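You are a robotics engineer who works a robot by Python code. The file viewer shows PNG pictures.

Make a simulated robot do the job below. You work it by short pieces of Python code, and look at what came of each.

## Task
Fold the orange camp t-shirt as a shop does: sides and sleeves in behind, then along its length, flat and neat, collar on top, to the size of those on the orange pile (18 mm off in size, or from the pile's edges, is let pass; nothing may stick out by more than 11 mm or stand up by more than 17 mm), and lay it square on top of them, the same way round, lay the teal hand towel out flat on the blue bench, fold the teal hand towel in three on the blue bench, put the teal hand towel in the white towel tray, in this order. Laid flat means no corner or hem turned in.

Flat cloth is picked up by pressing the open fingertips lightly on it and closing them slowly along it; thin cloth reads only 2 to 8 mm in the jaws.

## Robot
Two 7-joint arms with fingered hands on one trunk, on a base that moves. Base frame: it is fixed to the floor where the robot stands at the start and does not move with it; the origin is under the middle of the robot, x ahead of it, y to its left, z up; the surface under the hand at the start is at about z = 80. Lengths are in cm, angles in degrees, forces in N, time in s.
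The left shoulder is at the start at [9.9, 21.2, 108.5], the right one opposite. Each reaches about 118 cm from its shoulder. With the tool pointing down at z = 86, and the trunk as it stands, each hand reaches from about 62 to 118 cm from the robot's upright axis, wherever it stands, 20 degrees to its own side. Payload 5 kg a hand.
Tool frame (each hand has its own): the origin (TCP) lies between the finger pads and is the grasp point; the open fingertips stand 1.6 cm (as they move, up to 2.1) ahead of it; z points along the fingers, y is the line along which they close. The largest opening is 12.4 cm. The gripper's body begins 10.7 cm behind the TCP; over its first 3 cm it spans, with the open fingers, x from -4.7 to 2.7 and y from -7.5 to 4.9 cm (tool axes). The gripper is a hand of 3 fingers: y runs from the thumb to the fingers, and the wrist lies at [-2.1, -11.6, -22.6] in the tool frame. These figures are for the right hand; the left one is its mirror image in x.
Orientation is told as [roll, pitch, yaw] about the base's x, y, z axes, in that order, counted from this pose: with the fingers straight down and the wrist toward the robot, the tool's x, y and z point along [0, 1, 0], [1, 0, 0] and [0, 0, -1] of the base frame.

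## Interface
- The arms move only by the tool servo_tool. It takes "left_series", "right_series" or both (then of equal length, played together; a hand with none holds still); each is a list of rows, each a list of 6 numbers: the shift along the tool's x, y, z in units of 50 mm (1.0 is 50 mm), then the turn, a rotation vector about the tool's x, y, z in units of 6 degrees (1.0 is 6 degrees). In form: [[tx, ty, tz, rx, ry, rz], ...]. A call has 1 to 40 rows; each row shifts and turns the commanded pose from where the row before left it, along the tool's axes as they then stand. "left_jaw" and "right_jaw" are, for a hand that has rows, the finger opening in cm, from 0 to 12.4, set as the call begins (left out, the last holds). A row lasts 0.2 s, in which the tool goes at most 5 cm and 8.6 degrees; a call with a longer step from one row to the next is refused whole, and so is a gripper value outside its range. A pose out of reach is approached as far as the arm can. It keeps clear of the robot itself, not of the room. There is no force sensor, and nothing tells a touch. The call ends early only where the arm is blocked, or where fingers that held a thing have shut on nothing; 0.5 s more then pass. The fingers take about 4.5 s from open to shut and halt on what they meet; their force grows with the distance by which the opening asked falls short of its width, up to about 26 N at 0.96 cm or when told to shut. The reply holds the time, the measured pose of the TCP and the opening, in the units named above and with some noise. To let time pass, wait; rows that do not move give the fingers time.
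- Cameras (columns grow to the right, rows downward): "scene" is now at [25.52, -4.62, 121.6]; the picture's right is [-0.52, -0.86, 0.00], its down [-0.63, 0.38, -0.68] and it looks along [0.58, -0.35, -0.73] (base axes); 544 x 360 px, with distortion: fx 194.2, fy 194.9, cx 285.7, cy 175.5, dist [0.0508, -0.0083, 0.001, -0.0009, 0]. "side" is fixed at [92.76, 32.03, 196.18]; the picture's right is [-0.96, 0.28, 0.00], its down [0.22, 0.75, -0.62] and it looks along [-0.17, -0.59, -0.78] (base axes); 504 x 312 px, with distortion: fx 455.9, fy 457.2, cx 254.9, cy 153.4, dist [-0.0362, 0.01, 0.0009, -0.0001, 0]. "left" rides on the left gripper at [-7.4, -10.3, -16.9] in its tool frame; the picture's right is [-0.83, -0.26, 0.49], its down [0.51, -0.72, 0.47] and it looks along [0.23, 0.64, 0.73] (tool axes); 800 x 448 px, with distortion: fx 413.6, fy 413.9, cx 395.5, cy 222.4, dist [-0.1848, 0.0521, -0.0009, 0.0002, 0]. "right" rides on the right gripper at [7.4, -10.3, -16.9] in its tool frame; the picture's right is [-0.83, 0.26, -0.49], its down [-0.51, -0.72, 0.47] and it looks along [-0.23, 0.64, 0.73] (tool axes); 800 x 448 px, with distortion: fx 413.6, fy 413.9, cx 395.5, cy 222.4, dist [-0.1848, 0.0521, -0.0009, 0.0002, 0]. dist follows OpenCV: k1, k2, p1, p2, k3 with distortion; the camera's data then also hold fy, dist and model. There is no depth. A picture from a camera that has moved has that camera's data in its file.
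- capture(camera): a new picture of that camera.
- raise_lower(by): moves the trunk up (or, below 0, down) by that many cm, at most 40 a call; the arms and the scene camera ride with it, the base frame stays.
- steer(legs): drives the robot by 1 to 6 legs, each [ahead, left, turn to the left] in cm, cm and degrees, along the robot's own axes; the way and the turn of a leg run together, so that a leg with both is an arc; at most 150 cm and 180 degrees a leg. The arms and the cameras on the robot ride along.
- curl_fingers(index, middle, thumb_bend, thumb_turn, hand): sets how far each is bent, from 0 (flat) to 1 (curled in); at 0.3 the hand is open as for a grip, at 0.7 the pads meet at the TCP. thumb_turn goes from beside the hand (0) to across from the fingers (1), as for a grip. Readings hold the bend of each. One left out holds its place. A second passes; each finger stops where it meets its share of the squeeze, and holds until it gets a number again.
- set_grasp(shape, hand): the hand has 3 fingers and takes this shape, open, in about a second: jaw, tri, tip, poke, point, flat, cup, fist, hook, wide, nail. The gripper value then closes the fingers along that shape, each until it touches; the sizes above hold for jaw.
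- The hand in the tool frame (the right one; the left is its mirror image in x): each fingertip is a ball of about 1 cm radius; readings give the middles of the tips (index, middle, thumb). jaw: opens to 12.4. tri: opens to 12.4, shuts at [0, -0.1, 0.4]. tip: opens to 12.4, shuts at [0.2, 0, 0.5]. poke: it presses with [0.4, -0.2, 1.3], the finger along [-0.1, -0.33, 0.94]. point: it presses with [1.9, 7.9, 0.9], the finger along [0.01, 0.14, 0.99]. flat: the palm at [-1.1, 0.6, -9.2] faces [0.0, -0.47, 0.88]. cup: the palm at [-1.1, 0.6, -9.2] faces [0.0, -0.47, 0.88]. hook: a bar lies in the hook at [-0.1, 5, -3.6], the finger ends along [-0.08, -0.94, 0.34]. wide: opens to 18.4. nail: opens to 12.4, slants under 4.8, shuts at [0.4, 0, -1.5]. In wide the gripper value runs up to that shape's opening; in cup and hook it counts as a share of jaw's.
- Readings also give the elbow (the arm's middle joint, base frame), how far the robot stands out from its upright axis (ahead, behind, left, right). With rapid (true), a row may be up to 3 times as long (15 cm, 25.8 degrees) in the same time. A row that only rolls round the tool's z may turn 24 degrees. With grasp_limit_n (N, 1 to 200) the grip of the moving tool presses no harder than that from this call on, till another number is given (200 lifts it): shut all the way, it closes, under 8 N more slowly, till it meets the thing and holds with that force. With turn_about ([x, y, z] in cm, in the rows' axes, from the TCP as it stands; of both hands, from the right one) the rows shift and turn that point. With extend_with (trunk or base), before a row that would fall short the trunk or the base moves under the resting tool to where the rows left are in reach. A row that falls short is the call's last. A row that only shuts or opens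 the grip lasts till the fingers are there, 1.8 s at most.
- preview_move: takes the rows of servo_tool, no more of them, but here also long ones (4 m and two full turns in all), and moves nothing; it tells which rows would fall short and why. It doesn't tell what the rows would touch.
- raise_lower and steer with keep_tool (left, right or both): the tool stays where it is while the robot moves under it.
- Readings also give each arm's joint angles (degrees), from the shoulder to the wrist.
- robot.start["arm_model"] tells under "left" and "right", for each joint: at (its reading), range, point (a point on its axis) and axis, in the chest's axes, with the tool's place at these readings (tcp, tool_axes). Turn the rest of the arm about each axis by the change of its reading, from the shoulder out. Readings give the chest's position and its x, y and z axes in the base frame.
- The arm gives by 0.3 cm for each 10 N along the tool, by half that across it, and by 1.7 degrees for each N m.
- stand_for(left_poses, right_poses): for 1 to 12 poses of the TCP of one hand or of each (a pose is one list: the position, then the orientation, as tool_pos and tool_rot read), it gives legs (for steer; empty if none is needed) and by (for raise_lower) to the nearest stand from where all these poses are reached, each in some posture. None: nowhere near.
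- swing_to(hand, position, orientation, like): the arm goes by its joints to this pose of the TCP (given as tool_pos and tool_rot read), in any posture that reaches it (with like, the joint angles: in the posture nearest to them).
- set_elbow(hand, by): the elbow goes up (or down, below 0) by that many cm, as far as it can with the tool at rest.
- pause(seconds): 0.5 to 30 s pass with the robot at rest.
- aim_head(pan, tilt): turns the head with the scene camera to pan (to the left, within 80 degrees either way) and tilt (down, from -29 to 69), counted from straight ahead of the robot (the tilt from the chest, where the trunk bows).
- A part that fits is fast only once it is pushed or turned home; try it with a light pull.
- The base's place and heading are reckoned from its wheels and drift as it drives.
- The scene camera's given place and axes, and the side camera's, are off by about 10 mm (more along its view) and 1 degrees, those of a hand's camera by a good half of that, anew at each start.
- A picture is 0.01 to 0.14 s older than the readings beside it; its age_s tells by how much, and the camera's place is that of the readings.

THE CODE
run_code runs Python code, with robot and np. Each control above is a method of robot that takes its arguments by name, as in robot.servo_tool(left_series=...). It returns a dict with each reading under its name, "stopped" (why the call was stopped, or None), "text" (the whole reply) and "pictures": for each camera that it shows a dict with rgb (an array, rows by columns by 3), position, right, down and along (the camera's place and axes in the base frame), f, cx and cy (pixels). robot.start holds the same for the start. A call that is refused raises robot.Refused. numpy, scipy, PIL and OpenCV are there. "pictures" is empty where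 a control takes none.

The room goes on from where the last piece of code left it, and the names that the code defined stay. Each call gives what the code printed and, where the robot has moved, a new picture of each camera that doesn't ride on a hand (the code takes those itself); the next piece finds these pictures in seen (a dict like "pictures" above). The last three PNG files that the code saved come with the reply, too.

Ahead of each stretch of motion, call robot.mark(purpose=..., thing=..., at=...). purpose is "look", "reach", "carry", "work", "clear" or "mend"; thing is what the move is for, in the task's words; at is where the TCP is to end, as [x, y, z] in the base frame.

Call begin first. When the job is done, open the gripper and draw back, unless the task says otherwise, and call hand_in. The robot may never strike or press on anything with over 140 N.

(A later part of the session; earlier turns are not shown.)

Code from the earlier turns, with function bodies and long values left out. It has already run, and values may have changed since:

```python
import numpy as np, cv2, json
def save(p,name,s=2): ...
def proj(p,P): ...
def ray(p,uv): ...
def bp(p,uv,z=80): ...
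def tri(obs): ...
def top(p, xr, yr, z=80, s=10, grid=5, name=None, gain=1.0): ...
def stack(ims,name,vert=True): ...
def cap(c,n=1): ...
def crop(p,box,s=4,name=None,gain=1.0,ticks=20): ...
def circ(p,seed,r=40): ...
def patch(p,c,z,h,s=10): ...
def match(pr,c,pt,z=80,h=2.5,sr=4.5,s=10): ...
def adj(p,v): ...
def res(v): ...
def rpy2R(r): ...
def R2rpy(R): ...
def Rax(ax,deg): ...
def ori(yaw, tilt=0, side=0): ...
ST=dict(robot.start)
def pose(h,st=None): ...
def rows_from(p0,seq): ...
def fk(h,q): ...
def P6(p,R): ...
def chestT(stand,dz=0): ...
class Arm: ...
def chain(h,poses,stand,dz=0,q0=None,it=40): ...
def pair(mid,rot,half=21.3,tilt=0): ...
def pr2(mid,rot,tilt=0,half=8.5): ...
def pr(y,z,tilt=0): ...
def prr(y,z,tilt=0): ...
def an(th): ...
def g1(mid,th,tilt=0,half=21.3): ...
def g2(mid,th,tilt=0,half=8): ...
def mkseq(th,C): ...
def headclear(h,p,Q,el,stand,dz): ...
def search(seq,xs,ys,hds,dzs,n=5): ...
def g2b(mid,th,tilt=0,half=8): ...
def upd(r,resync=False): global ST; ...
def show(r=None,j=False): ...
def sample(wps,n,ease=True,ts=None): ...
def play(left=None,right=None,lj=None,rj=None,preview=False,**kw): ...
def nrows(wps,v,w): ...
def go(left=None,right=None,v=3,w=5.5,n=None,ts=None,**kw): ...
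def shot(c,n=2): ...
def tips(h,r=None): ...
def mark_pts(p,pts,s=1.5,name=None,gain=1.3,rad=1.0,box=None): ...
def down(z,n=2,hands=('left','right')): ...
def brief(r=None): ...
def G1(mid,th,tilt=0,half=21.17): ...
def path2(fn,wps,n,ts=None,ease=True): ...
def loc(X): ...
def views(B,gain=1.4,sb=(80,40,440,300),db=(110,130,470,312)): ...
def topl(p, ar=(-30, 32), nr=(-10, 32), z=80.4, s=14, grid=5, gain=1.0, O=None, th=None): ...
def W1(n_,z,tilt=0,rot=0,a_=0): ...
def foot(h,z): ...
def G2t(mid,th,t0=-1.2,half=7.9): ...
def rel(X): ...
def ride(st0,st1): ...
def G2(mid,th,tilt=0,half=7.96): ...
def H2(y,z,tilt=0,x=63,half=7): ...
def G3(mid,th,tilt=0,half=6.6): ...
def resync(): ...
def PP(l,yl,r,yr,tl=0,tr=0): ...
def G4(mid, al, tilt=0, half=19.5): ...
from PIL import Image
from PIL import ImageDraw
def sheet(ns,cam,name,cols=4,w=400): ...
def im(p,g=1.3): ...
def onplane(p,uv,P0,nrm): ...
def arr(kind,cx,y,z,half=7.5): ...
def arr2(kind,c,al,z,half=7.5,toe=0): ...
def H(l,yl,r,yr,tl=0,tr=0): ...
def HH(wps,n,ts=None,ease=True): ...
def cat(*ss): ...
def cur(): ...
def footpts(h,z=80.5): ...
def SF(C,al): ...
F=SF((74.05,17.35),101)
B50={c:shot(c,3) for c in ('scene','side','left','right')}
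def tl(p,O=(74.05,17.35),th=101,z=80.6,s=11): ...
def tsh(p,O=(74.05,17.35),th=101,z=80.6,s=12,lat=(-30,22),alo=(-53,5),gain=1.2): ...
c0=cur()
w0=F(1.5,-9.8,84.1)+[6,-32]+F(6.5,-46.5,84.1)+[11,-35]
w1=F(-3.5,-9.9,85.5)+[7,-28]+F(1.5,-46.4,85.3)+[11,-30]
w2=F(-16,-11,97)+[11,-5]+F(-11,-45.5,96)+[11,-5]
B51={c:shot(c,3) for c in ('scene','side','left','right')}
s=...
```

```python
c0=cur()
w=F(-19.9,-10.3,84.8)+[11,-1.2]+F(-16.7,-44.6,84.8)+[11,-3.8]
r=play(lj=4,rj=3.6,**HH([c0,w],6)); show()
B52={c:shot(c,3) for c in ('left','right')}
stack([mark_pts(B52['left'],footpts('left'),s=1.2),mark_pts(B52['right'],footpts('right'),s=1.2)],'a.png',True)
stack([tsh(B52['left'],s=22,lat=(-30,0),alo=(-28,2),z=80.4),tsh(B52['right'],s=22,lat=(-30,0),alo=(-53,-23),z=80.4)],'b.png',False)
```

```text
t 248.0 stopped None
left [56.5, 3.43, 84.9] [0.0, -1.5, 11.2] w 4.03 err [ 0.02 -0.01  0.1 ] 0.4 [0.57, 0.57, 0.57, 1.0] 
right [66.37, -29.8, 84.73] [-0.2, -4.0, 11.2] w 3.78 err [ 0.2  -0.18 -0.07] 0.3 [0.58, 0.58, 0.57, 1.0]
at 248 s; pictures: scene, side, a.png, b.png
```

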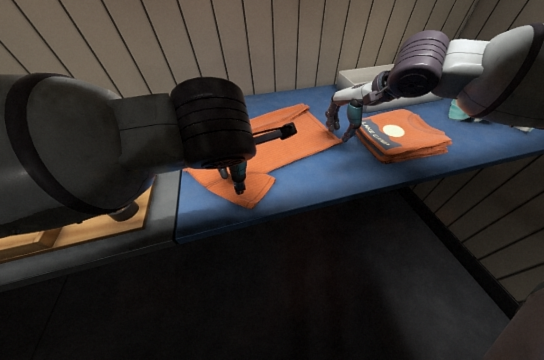

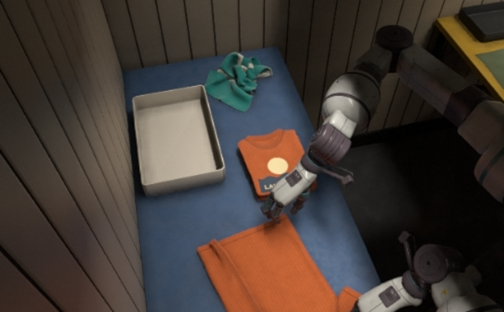

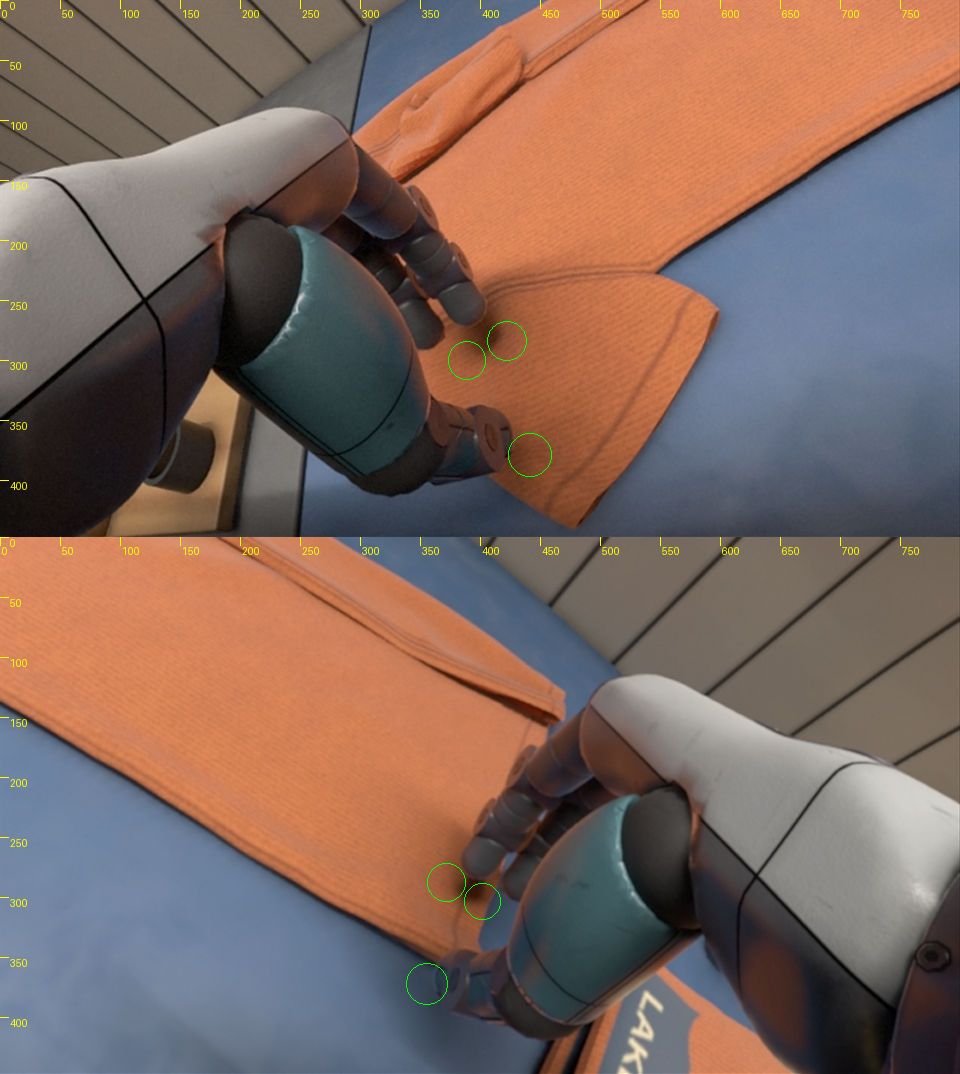

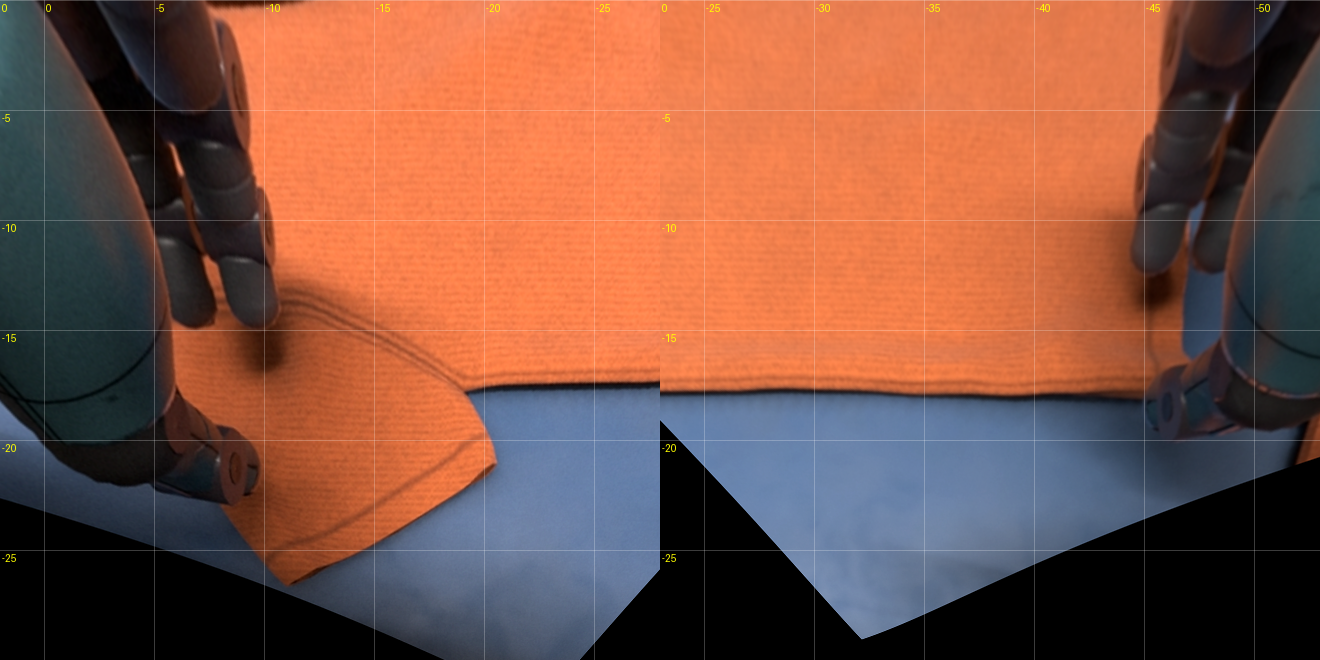

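```python
c0=cur()
w=F(-19.9,-10.0,81.68)+[11,-1.2]+F(-16.9,-44.1,81.65)+[11,-3.8]
r=play(**HH([c0,w],3)); show()
w2=F(-18.4,-10.0,81.68)+[11,-1.2]+F(-15.5,-44.1,81.65)+[11,-2.5]
r=play(lj=0,rj=0,**cat(HH([w,w2],7,ease=False),HH([w2,w2],2))); show()
robot.mark(purpose="work",thing="orange camp t-shirt (fold near side and sleeve in)",at=F(-2,-10,84))
w3=F(-15,-10.0,87)+[11,4]+F(-13.3,-44.4,84.7)+[11,3]
r=play(**HH([w2,w3],3)); show()
B53={c:shot(c,2) for c in ('scene','left','right')}
stack([im(B53['left'],1.2),im(B53['right'],1.2)],'a.png',True)
crop(B53['scene'],(160,80,380,220),5,'b.png',gain=1.4)
```

```text
t 249.1 stopped None
left [56.34, 3.69, 81.87] [0.0, -1.5, 11.2] w 4.06 err [-0.08 -0.05  0.19] 0.4 [0.57, 0.57, 0.57, 1.0] 
right [66.01, -29.25, 81.94] [-0.2, -3.8, 11.3] w 3.81 err [ 0.13 -0.09  0.29] 0.3 [0.58, 0.58, 0.57, 1.0] 
t 251.6 stopped None
left [57.75, 4.01, 81.94] [0.0, -1.5, 11.2] w 0.0 err [-0.15 -0.01  0.26] 0.4 [0.7, 0.71, 0.7, 1.0] 
right [67.39, -28.97, 81.99] [-0.1, -2.5, 11.3] w 0.0 err [ 0.14 -0.07  0.34] 0.3 [0.7, 0.71, 0.7, 1.0] 
t 253.1 stopped None
left [61.17, 4.6, 87.06] [0.1, 4.1, 11.1] w 0.0 err [-0.06 -0.07  0.06] 0.2 [0.7, 0.71, 0.7, 1.0] 
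right [69.69, -28.95, 84.67] [-0.1, 2.9, 10.8] w 0.0 err [ 0.22 -0.18 -0.03] 0.2 [0.7, 0.71, 0.7, 1.0]
at 253 s; pictures: scene, side, a.png, b.png
```

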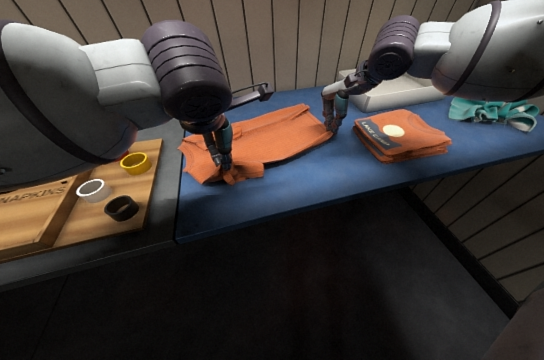

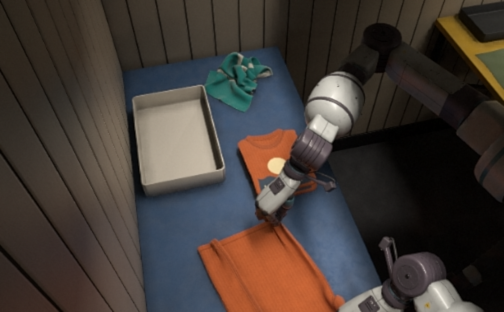

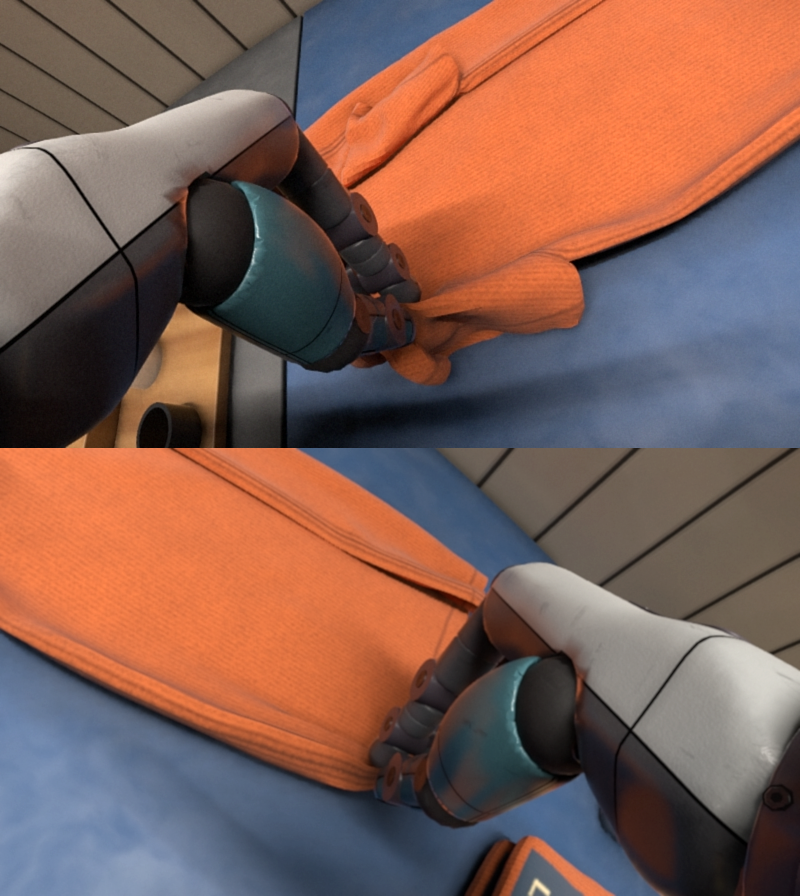

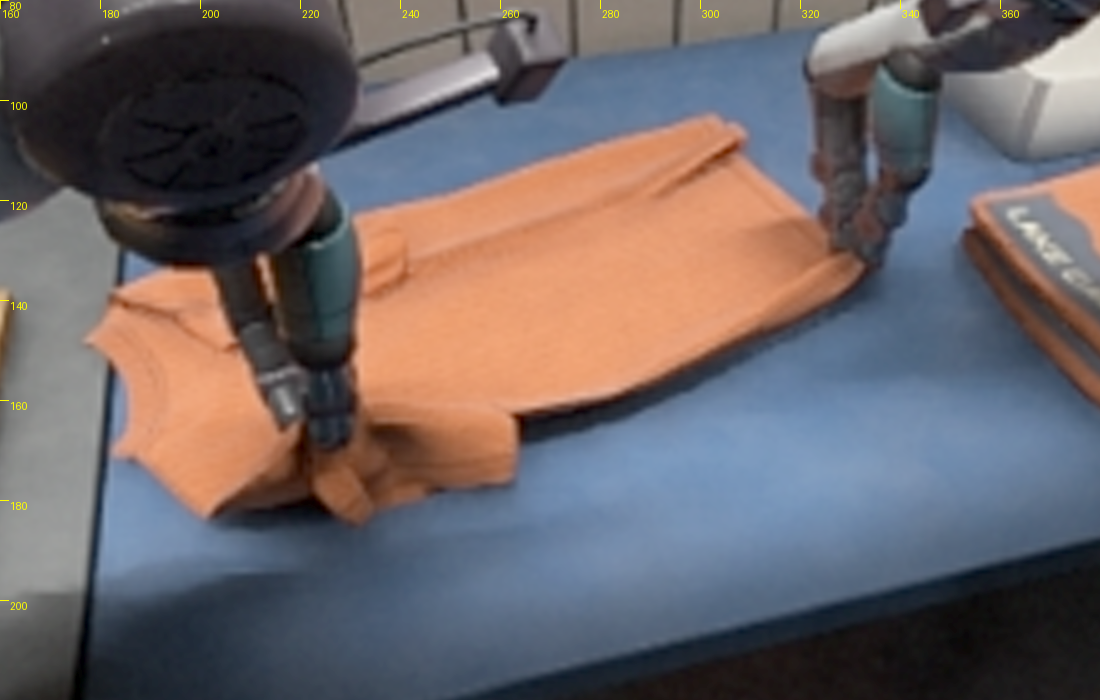

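```python
c0=cur()
W=[c0,
   F(-10,-9.4,89)+[11,12]+F(-10.6,-45.3,85.4)+[11,12]+[],
   F(-5.3,-9.4,87.4)+[11,20]+F(-8.2,-45.3,85)+[11,20],
   F(-2.0,-9.7,84.2)+[11,26]+F(-6.3,-45.0,84.0)+[11,28]]
s=HH(W,9,ts=[0,1,2,3])
pv=play(preview=True,**s)['text']; print(pv[:100])
r=play(**s); show(j=True)
B54={c:shot(c,3) for c in ('scene','side','left','right')}
stack([im(B54['left'],1.2),im(B54['right'],1.2)],'b.png',True)
stack([tsh(B54[c],s=10.5,lat=(-22,16)) for c in ('scene','left','right')],'a.png',False)
```

```text
every row is in reach
left fingertips at the last pose, as now bent (base frame): [[74.2, 6.6, 83.7], [73.8, 8.9, 83.8], [72.7, 7.3, 84.4]]
right fingertips at the last pose, as now bent (base frame): [[76.4, -27.3, 83.5], [77.0, -29.6, 83.4], [75.5, -28.5, 84.2]]
every row is in reach
left fingertips at the last pose, as now bent (base frame): [[74.2, 6.6, 83.7]
t 255.6 stopped None
left [73.83, 7.41, 84.33] [0.0, 25.9, 10.9] w 0.0 err [-0.11 -0.04  0.13] 0.1 [0.7, 0.71, 0.7, 1.0] ([121.5, 15.8, -81.8, 84.1, 74.6, -91.8, 65.2], [44.82, 43.3, 105.1])
right [76.65, -28.17, 84.02] [-0.2, 27.8, 10.8] w 0.0 err [ 0.2  -0.14  0.02] 0.3 [0.7, 0.71, 0.7, 1.0] ([-31.6, 114.1, 61.6, 94.0, 93.9, -73.5, 28.1], [40.69, -54.3, 115.3])
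at 256 s; pictures: scene, side, b.png, a.png
```

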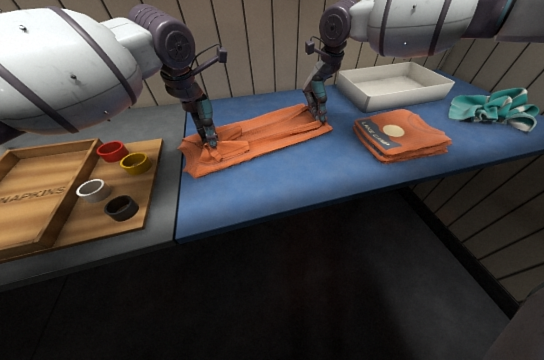

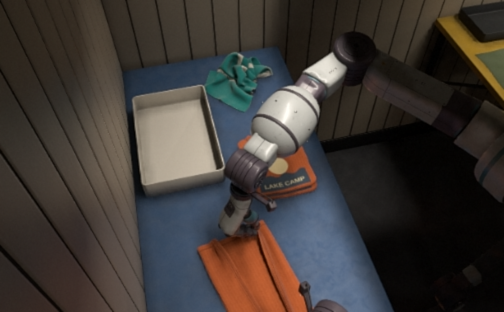

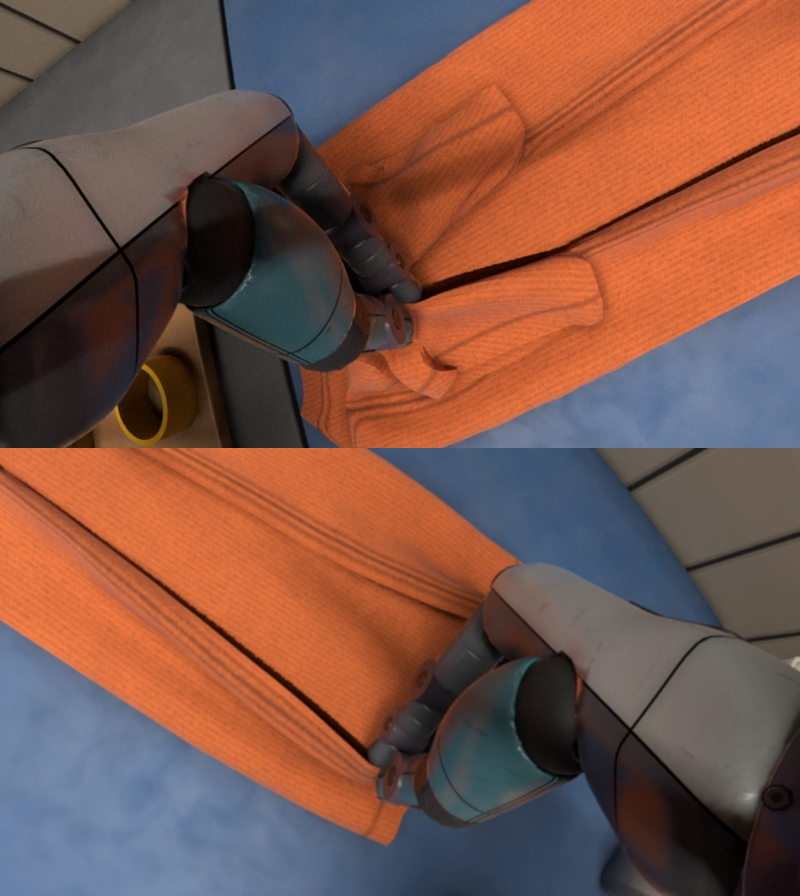

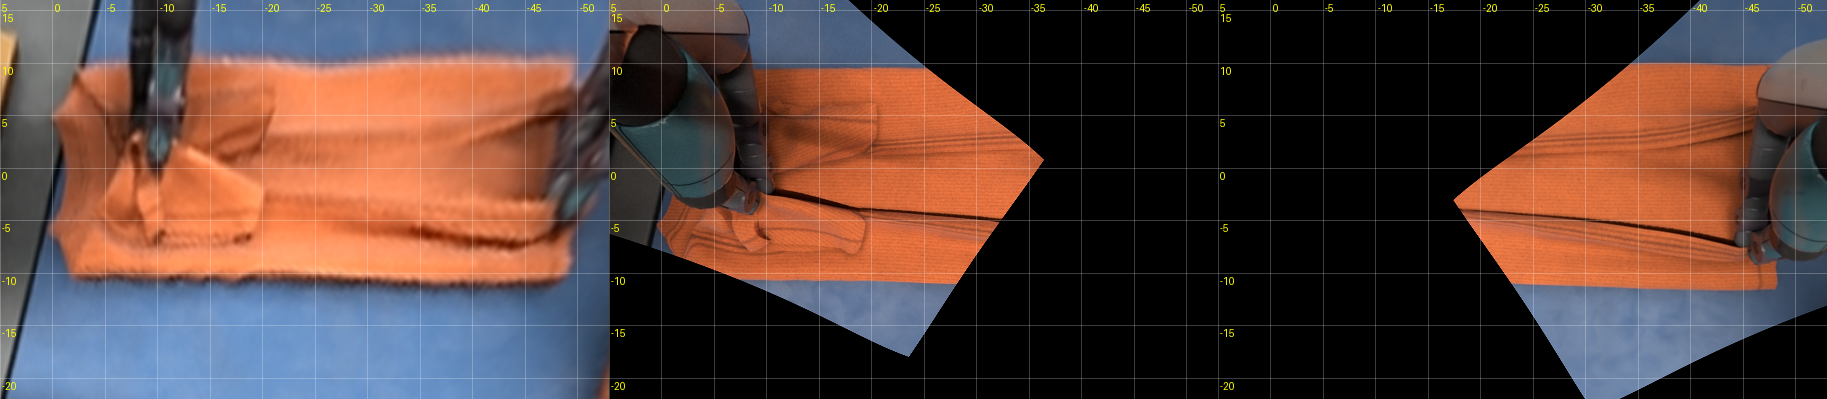

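```python
c0=cur()
w=F(-1.0,-9.6,84.2)+[11,26]+F(-3.0,-45.2,83.7)+[11,28]
r=play(**HH([c0,w],3)); show()
B55={c:shot(c,3) for c in ('scene','side','left','right')}
stack([im(B55['left'],1.2),im(B55['right'],1.2)],'b.png',True)
stack([stack([tsh(B55[c],s=15,lat=(-15,14),z=80.7) for c in cs],'t.png',False) or Image.open('t.png').copy() for cs in (('scene','side'),('left','right'))],'a.png',True)
```

```text
t 256.6 stopped None
left [74.82, 7.7, 84.29] [0.0, 25.9, 10.9] w 0.0 err [-0.08 -0.04  0.09] 0.1 [0.7, 0.71, 0.7, 1.0] 
right [79.93, -27.72, 83.61] [-0.1, 27.9, 10.8] w 0.0 err [ 0.2  -0.13 -0.09] 0.2 [0.7, 0.71, 0.7, 1.0]
at 257 s; pictures: scene, side, b.png, t.png, a.png
```

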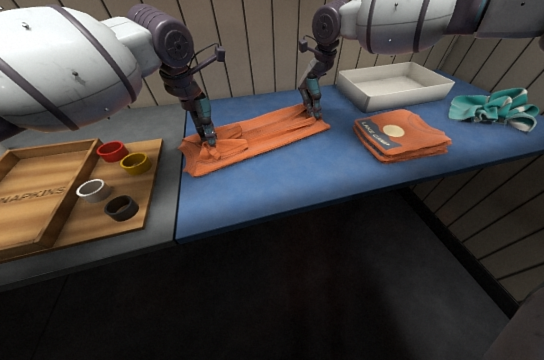

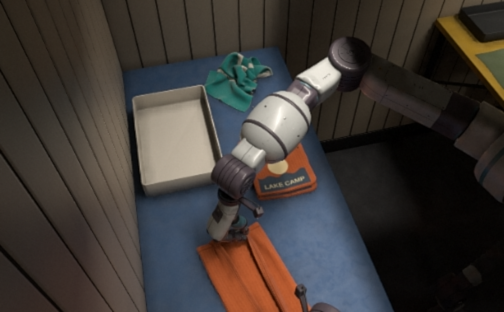

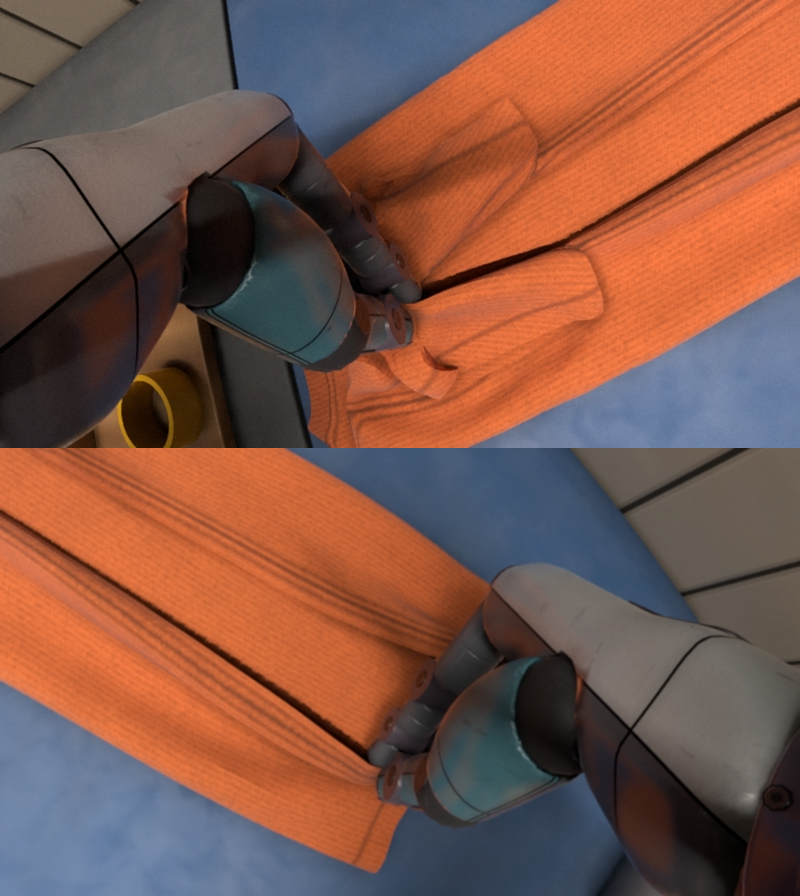

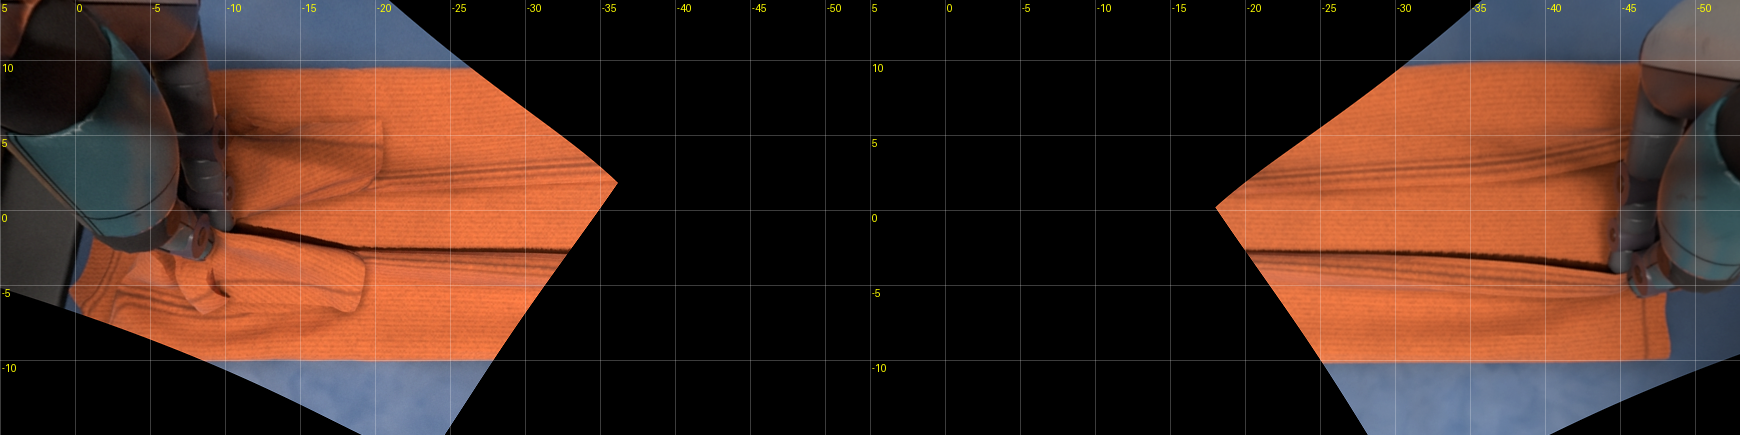

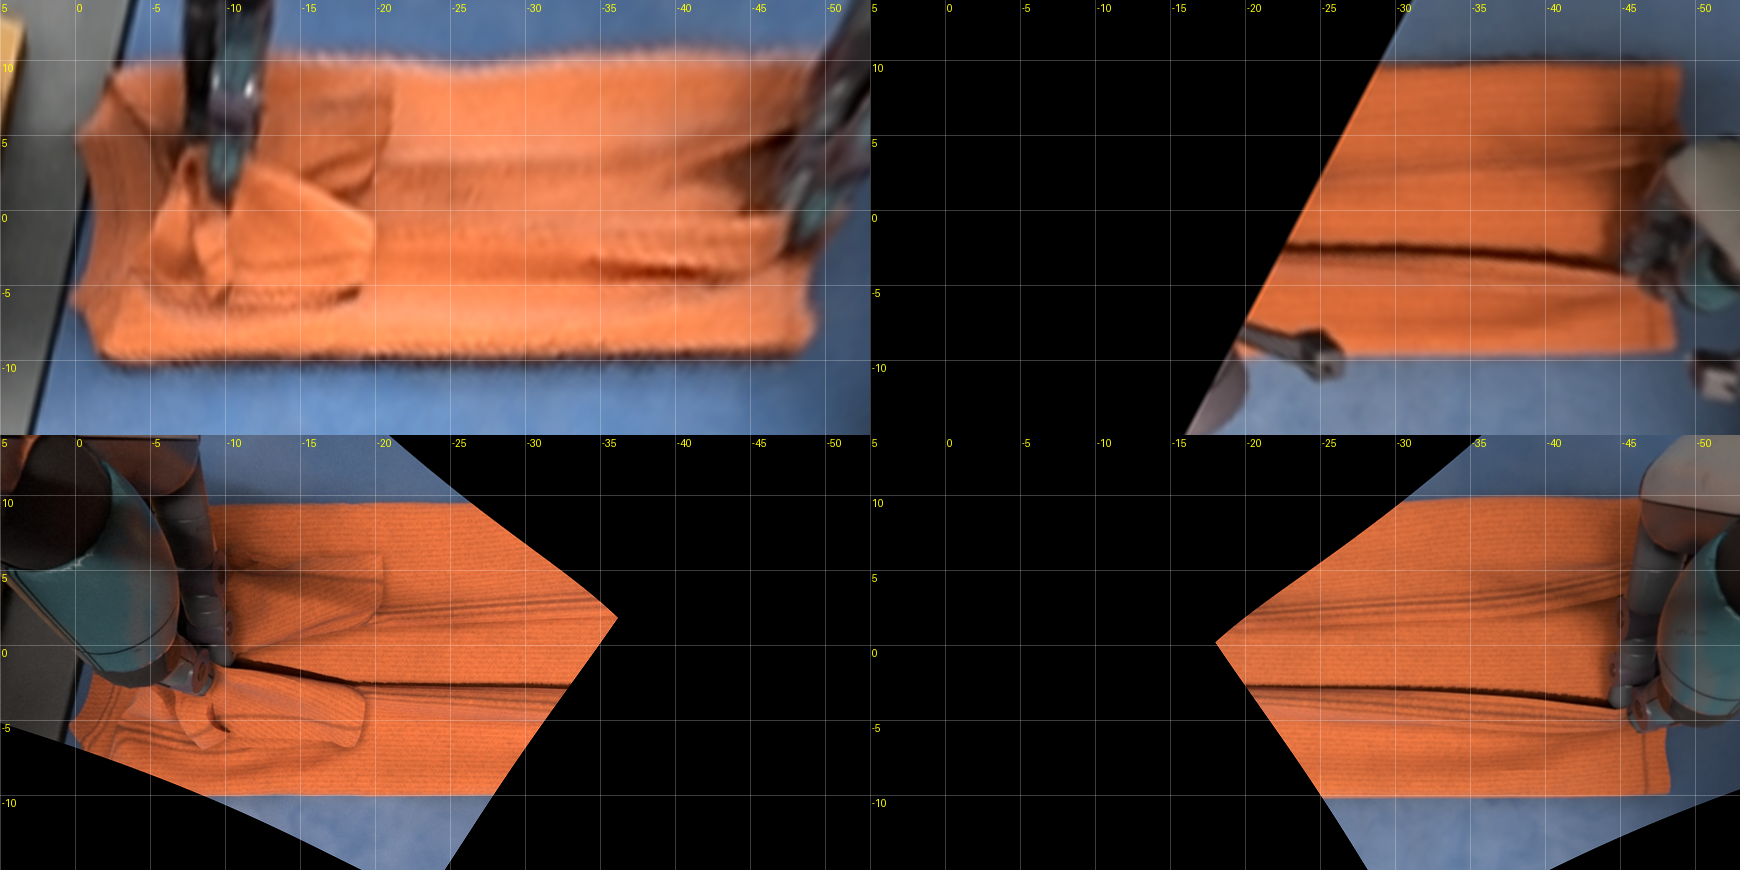

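```python
def G5(kind,Fr,al,alo,z,tilt=0,half=7.3,lat0=0,toe=0):
    # tilt>0: wrists lean toward +along
    if kind=='a': return Fr(lat0+half,alo,z)+[al-180-toe,-tilt]+Fr(lat0-half,alo,z)+[al+toe,tilt]
    else: return Fr(lat0-half,alo,z)+[al-180+toe,-tilt]+Fr(lat0+half,alo,z)+[al-toe,tilt]
def toPP(w): return PP(w[:3],w[3],w[5:8],w[8],w[4],w[9])
for k in 'ab':
    s=[toPP(G5(k,F,101,-47,82)),toPP(G5(k,F,101,-26,100,10)),toPP(G5(k,F,101,-6,85,25)),toPP(G5(k,F,101,-4,82.5,0)),toPP(G5(k,F,101,-22,108,-10))]
    print(k); search(s,[3,9,15],[-6,2,10],[5,12.8,22],[0],5)
FP=SF((62.7,-38),90)
for k in 'ab':
    s=[toPP(G5(k,FP,90,2,110,0)),toPP(G5(k,FP,90,-10,100,-10)),toPP(G5(k,FP,90,-20,87.5,-25))]
    print(k); search(s,[3,9],[-25,-12,2],[-25,-10,5],[0],5)
```

```text
a
(0.0, -5, 15, -6, 22, 0, [[8, 32, 45, 39, 28], [24, 15, 5, 15, 18]], [42, 40])
(0.0, -5, 15, 10, 5, 0, [[11, 38, 33, 35, 29], [35, 23, 5, 15, 20]], [43, 38])
(0.0, -4, 9, 2, 12.8, 0, [[5, 32, 49, 41, 28], [36, 27, 4, 14, 24]], [41, 43])
(0.0, -4, 9, 10, 5, 0, [[6, 35, 43, 44, 29], [31, 30, 4, 13, 21]], [42, 43])
(0.0, -4, 15, 2, 12.8, 0, [[11, 36, 39, 40, 29], [31, 19, 4, 14, 22]], [43, 38])
b
(0.0, -4, 15, 2, 22, 0, [[4, 29, 22, 23, 25], [37, 36, 11, 21, 26]], [35, 50])
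(0.0, -4, 15, 10, 12.8, 0, [[4, 31, 16, 19, 27], [30, 31, 8, 18, 22]], [35, 49])
(0.0, -3, 15, -6, 22, 0, [[13, 32, 24, 23, 31], [36, 29, 3, 12, 28]], [36, 50])
(0.0, -2, 9, -6, 22, 0, [[10, 35, 33, 33, 30], [31, 26, 2, 11, 27]], [40, 52])
(0.0, -2, 9, 10, 12.8, 0, [[2, 29, 25, 27, 25], [27, 27, 6, 15, 22]], [38, 52])
a
(0.0, -12, 9, -25, -10, 0, [[33, 34, 28], [17, 16, 12]], [42, 30])
(0.0, -11, 9, -12, -10, 0, [[35, 30, 12], [21, 21, 11]], [40, 36])
(0.0, -10, 3, -25, -10, 0, [[32, 33, 27], [14, 24, 10]], [46, 36])
(0.0, -9, 9, -25, 5, 0, [[34, 27, 9], [12, 10, 20]], [39, 32])
(0.0, -8, 3, -12, -10, 0, [[34, 29, 9], [25, 21, 8]], [39, 41])
b
(0.0, -10, 9, -25, 5, 0, [[23, 28, 10], [27, 27, 12]], [28, 45])
(0.0, -8, 3, -25, 5, 0, [[31, 28, 10], [23, 25, 8]], [34, 51])
(0.0, -8, 3, -12, -10, 0, [[32, 30, 12], [13, 21, 8]], [36, 53])
(0.0, -8, 9, -25, -10, 0, [[15, 23, 27], [8, 23, 9]], [28, 44])
(0.0, -7, 9, -12, -10, 0, [[25, 29, 11], [18, 21, 7]], [31, 48])
at 257 s; pictures: none, as the robot has not moved
```

```python
print({k:v for k,v in ST.items() if 'out' in k.lower() or 'ahead' in k.lower()})
robot.mark(purpose="reach",thing="orange camp t-shirt (hem)",at=F(0,-47,82))
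c0=cur()
w0=F(-0.6,-9.6,85.0)+[11,24]+F(-2.3,-45.2,84.3)+[11,26]
w1=F(1.5,-10.5,90)+[5,15]+F(0,-45.5,89.5)+[18,16]
w2=[76,-20,101,-70,0, 63,-32,99,92,0]
s=cat(HH([c0,w0],5),HH([w0,w1,w2],20,ts=[0,1,4.5]))
pv=play(preview=True,**s)['text']; print(pv[:300])
if pv.startswith('every row'):
    r=play(lj=4,rj=4,**s); show(j=True)
    B56={c:shot(c,3) for c in ('scene','side','left','right')}
    stack([im(B56['left'],1.2),im(B56['right'],1.2)],'b.png',True)
    stack([tsh(B56[c],s=15,lat=(-15,14),z=80.7) for c in ('scene','right')],'a.png',True)
```

```text
{"left joints allow a turn about the tool's z of": [130.0, -90.0], "right joints allow a turn about the tool's z of": [110.0, -110.0], 'stands out': [88.0, 30.0, 39.0, 71.0]}
every row is in reach
left fingertips at the last pose, as now bent (base frame): [[75.3, -20.7, 100.6], [77.5, -19.9, 100.7], [75.7, -19.0, 100.7]]
right fingertips at the last pose, as now bent (base frame): [[62.3, -32.0, 98.5], [64.7, -31.8, 98.5], [63.3, -33.1, 98.6]]
every row is in reach
left fingertips at the last pose, as now bent (base frame): [[75.3, -20.7, 100.6], [77.5, -19.9, 100.7], [75.7, -19.0, 100.7]]
right fingertips at the last pose, as now bent (base frame): [[62.3, -32.0, 98.5], [64.7, -31.8, 98.5], [63.3, -33.1, 98.6]]
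t 262.8 stopped None
left [75.99, -20.17, 101.08] [0.1, 0.0, -69.9] w 4.09 err [-0.01 -0.17  0.08] 0.1 [0.57, 0.57, 0.57, 1.0] ([131.5, -5.2, -76.9, 66.0, 96.6, -67.3, -11.5], [48.81, 26.39, 113.3])
right [63.18, -32.13, 98.99] [-0.1, -0.1, 91.8] w 4.13 err [ 0.18 -0.13 -0.01] 0.2 [0.57, 0.57, 0.57, 1.0] ([-24.2, 93.8, 75.2, 104.0, 127.5, -84.4, -58.6], [27.08, -62.6, 110.7])
at 263 s; pictures: scene, side, b.png, a.png
```

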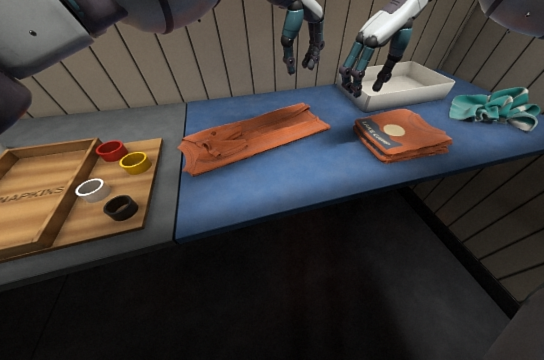

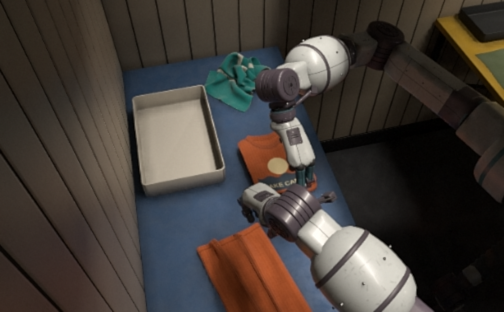

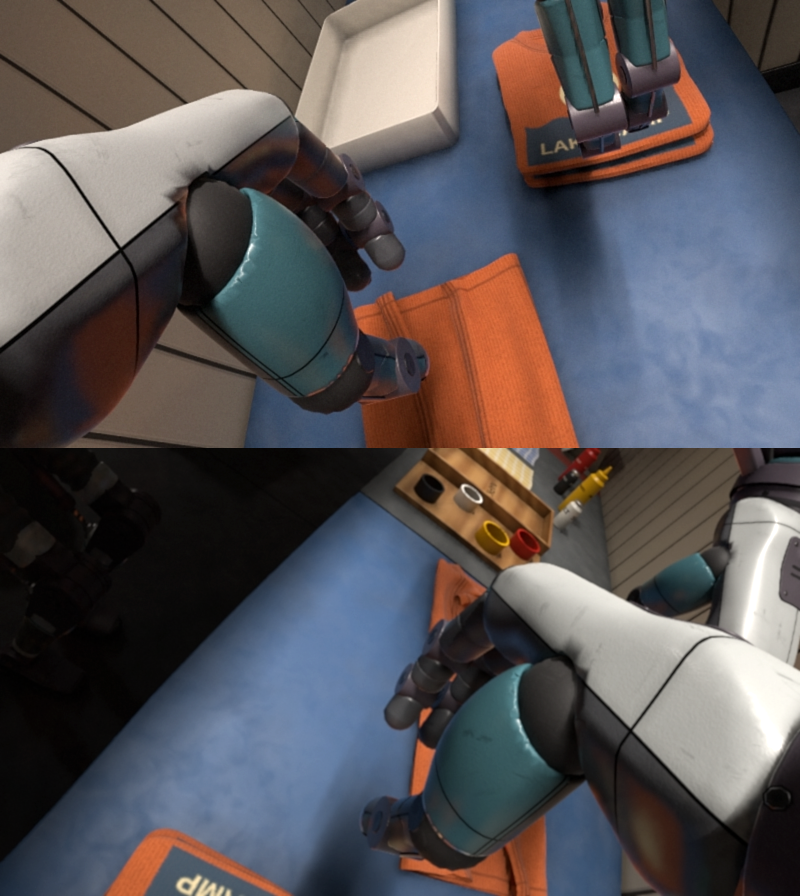

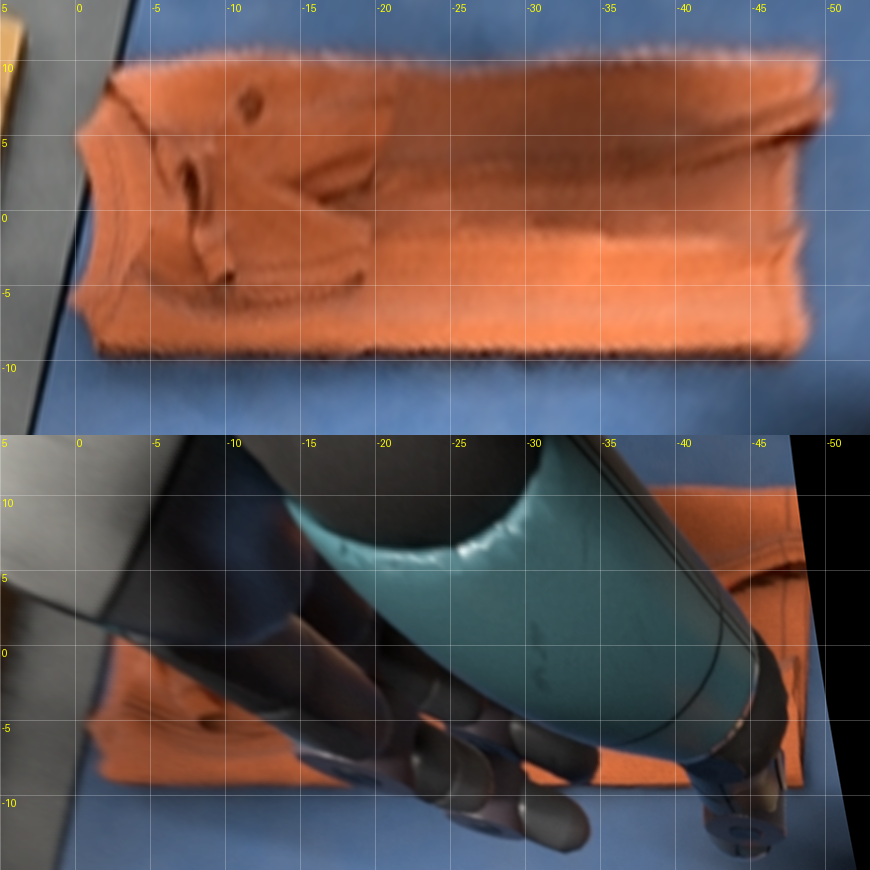

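```python
r=robot.steer(legs=[[13.7,-1.9,0]]); upd(r); resync(); show(); print(r['robot x, y, heading'])
B57={c:shot(c,4) for c in ('scene','side','left','right')}
crop(B57['scene'],(120,100,360,240),6,'a.png',gain=1.5)
stack([im(B57['left'],1.2),im(B57['right'],1.2)],'b.png',True)
stack([tsh(B57[c],s=13,lat=(-15,14),z=80.7) for c in ('scene','side','right')],'c.png',True)
```

```text
t 264.8 stopped None
left [89.55, -19.0, 101.17] [0.2, 0.0, -70.0] w 4.09 err [ 0.08 -0.05  0.08] 0.0 [0.57, 0.57, 0.57, 1.0] 
right [76.68, -31.04, 99.04] [-0.1, -0.1, 91.8] w 4.13 err [ 0.16 -0.02 -0.1 ] 0.0 [0.57, 0.57, 0.57, 1.0] 
[9.79, 2.02, 12.6]
at 265 s; pictures: scene, side, a.png, b.png, c.png
```

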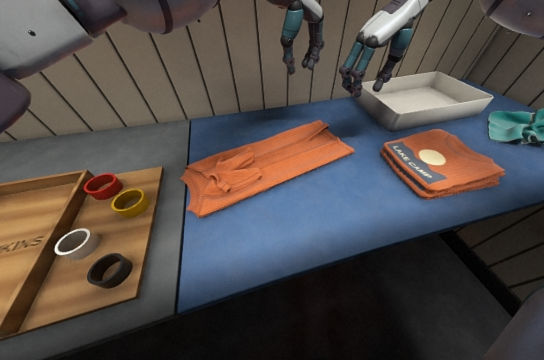

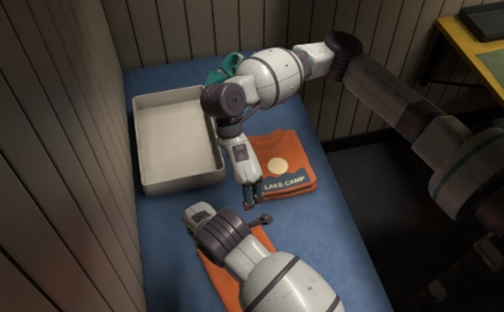

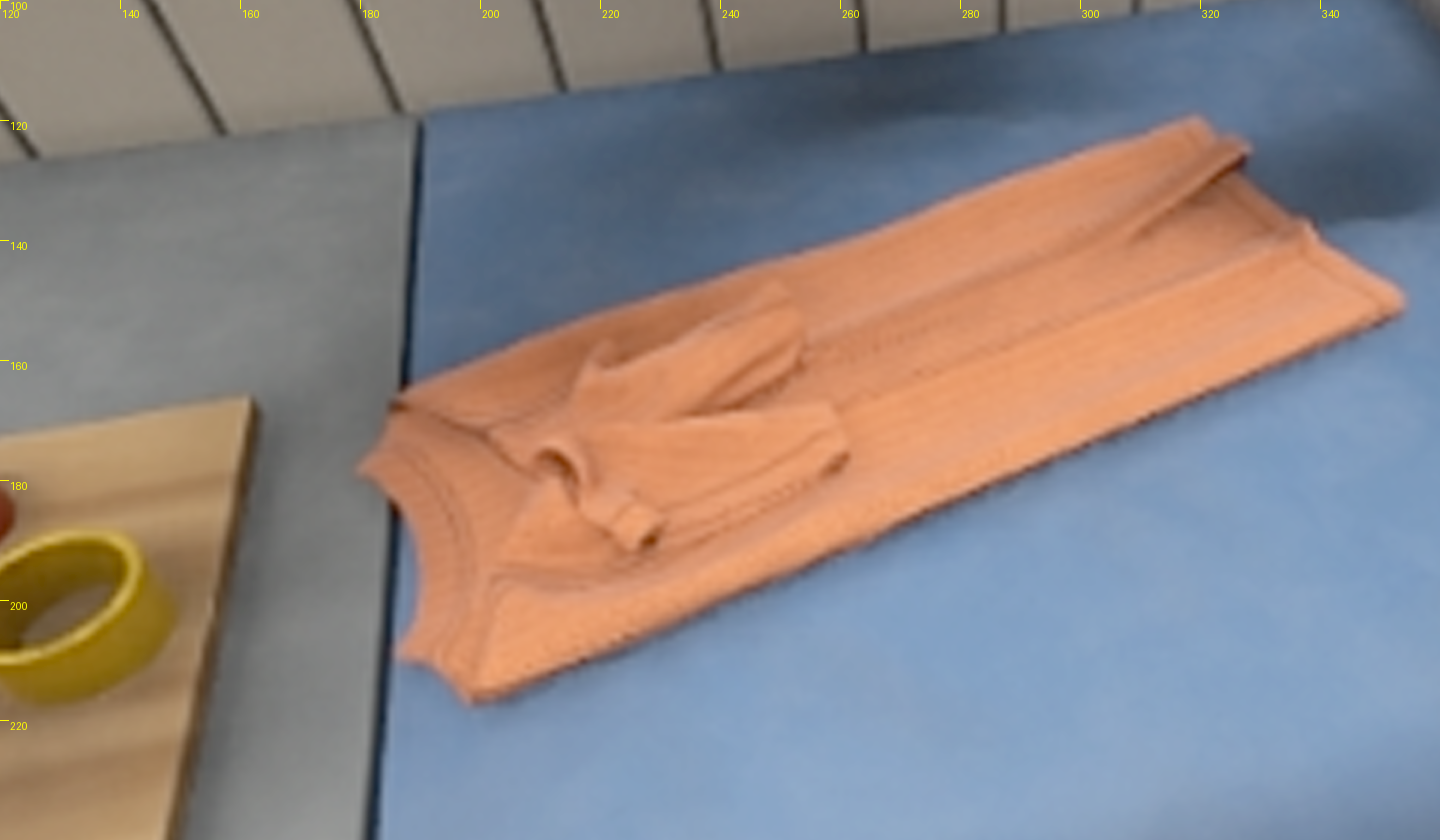

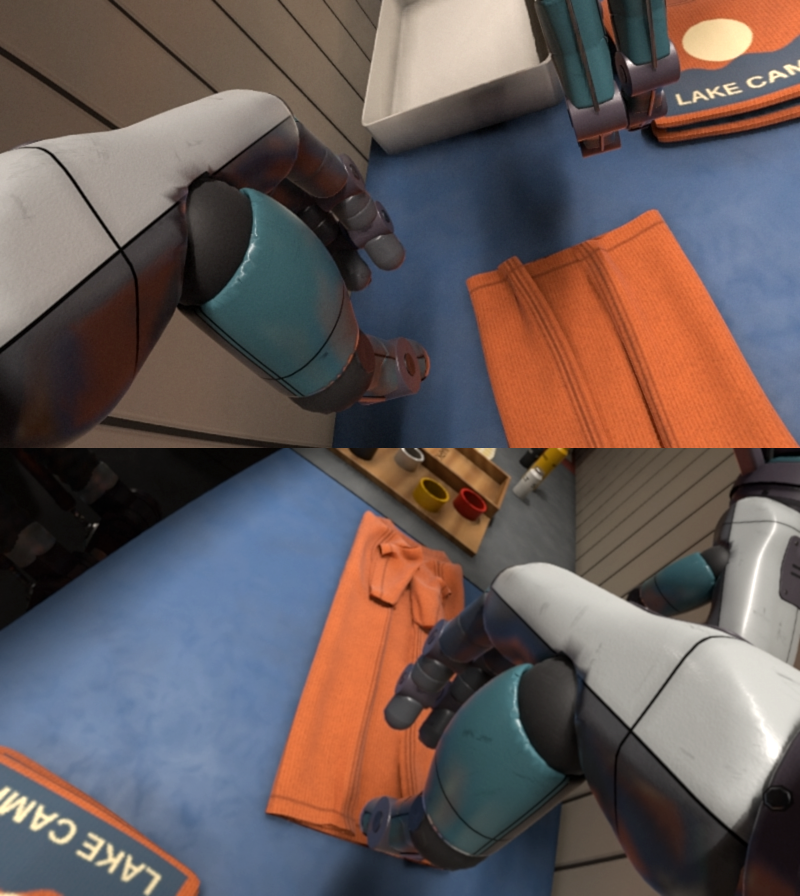

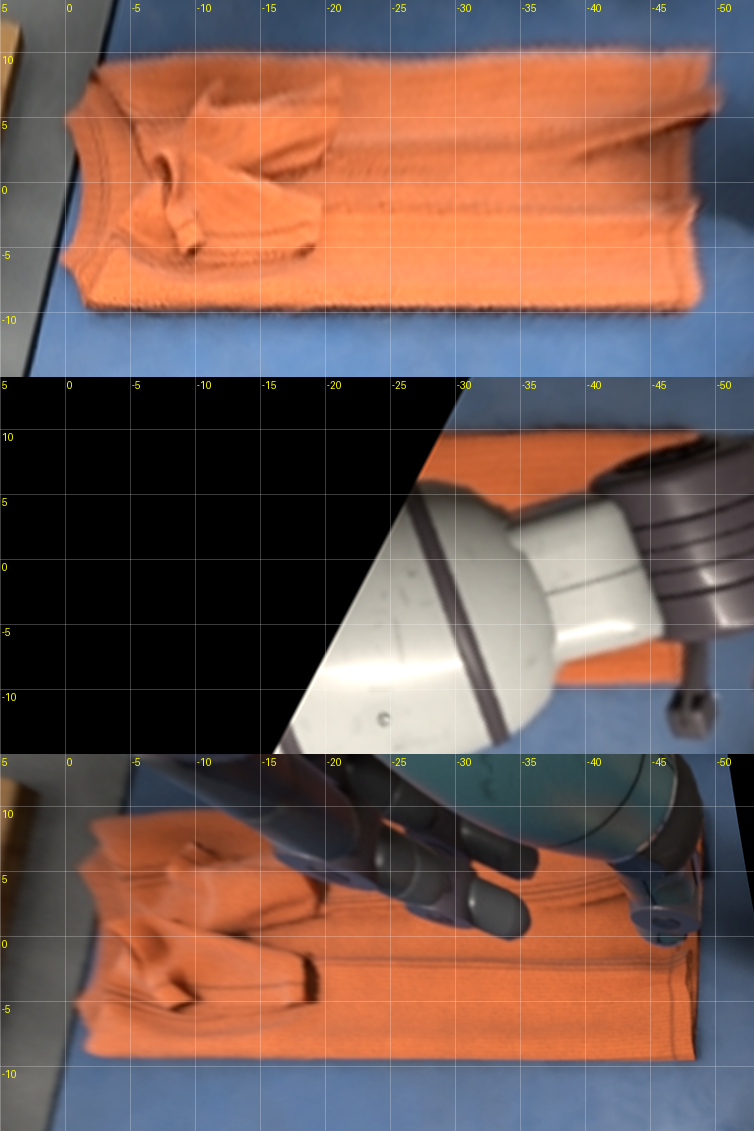

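```python
stack([crop(B57['right'],(340,50,480,200),6,gain=1.3),crop(B57['scene'],(175,135,270,225),10,gain=1.5)],'a.png',False)
```

```text
at 265 s; pictures: a.png
```

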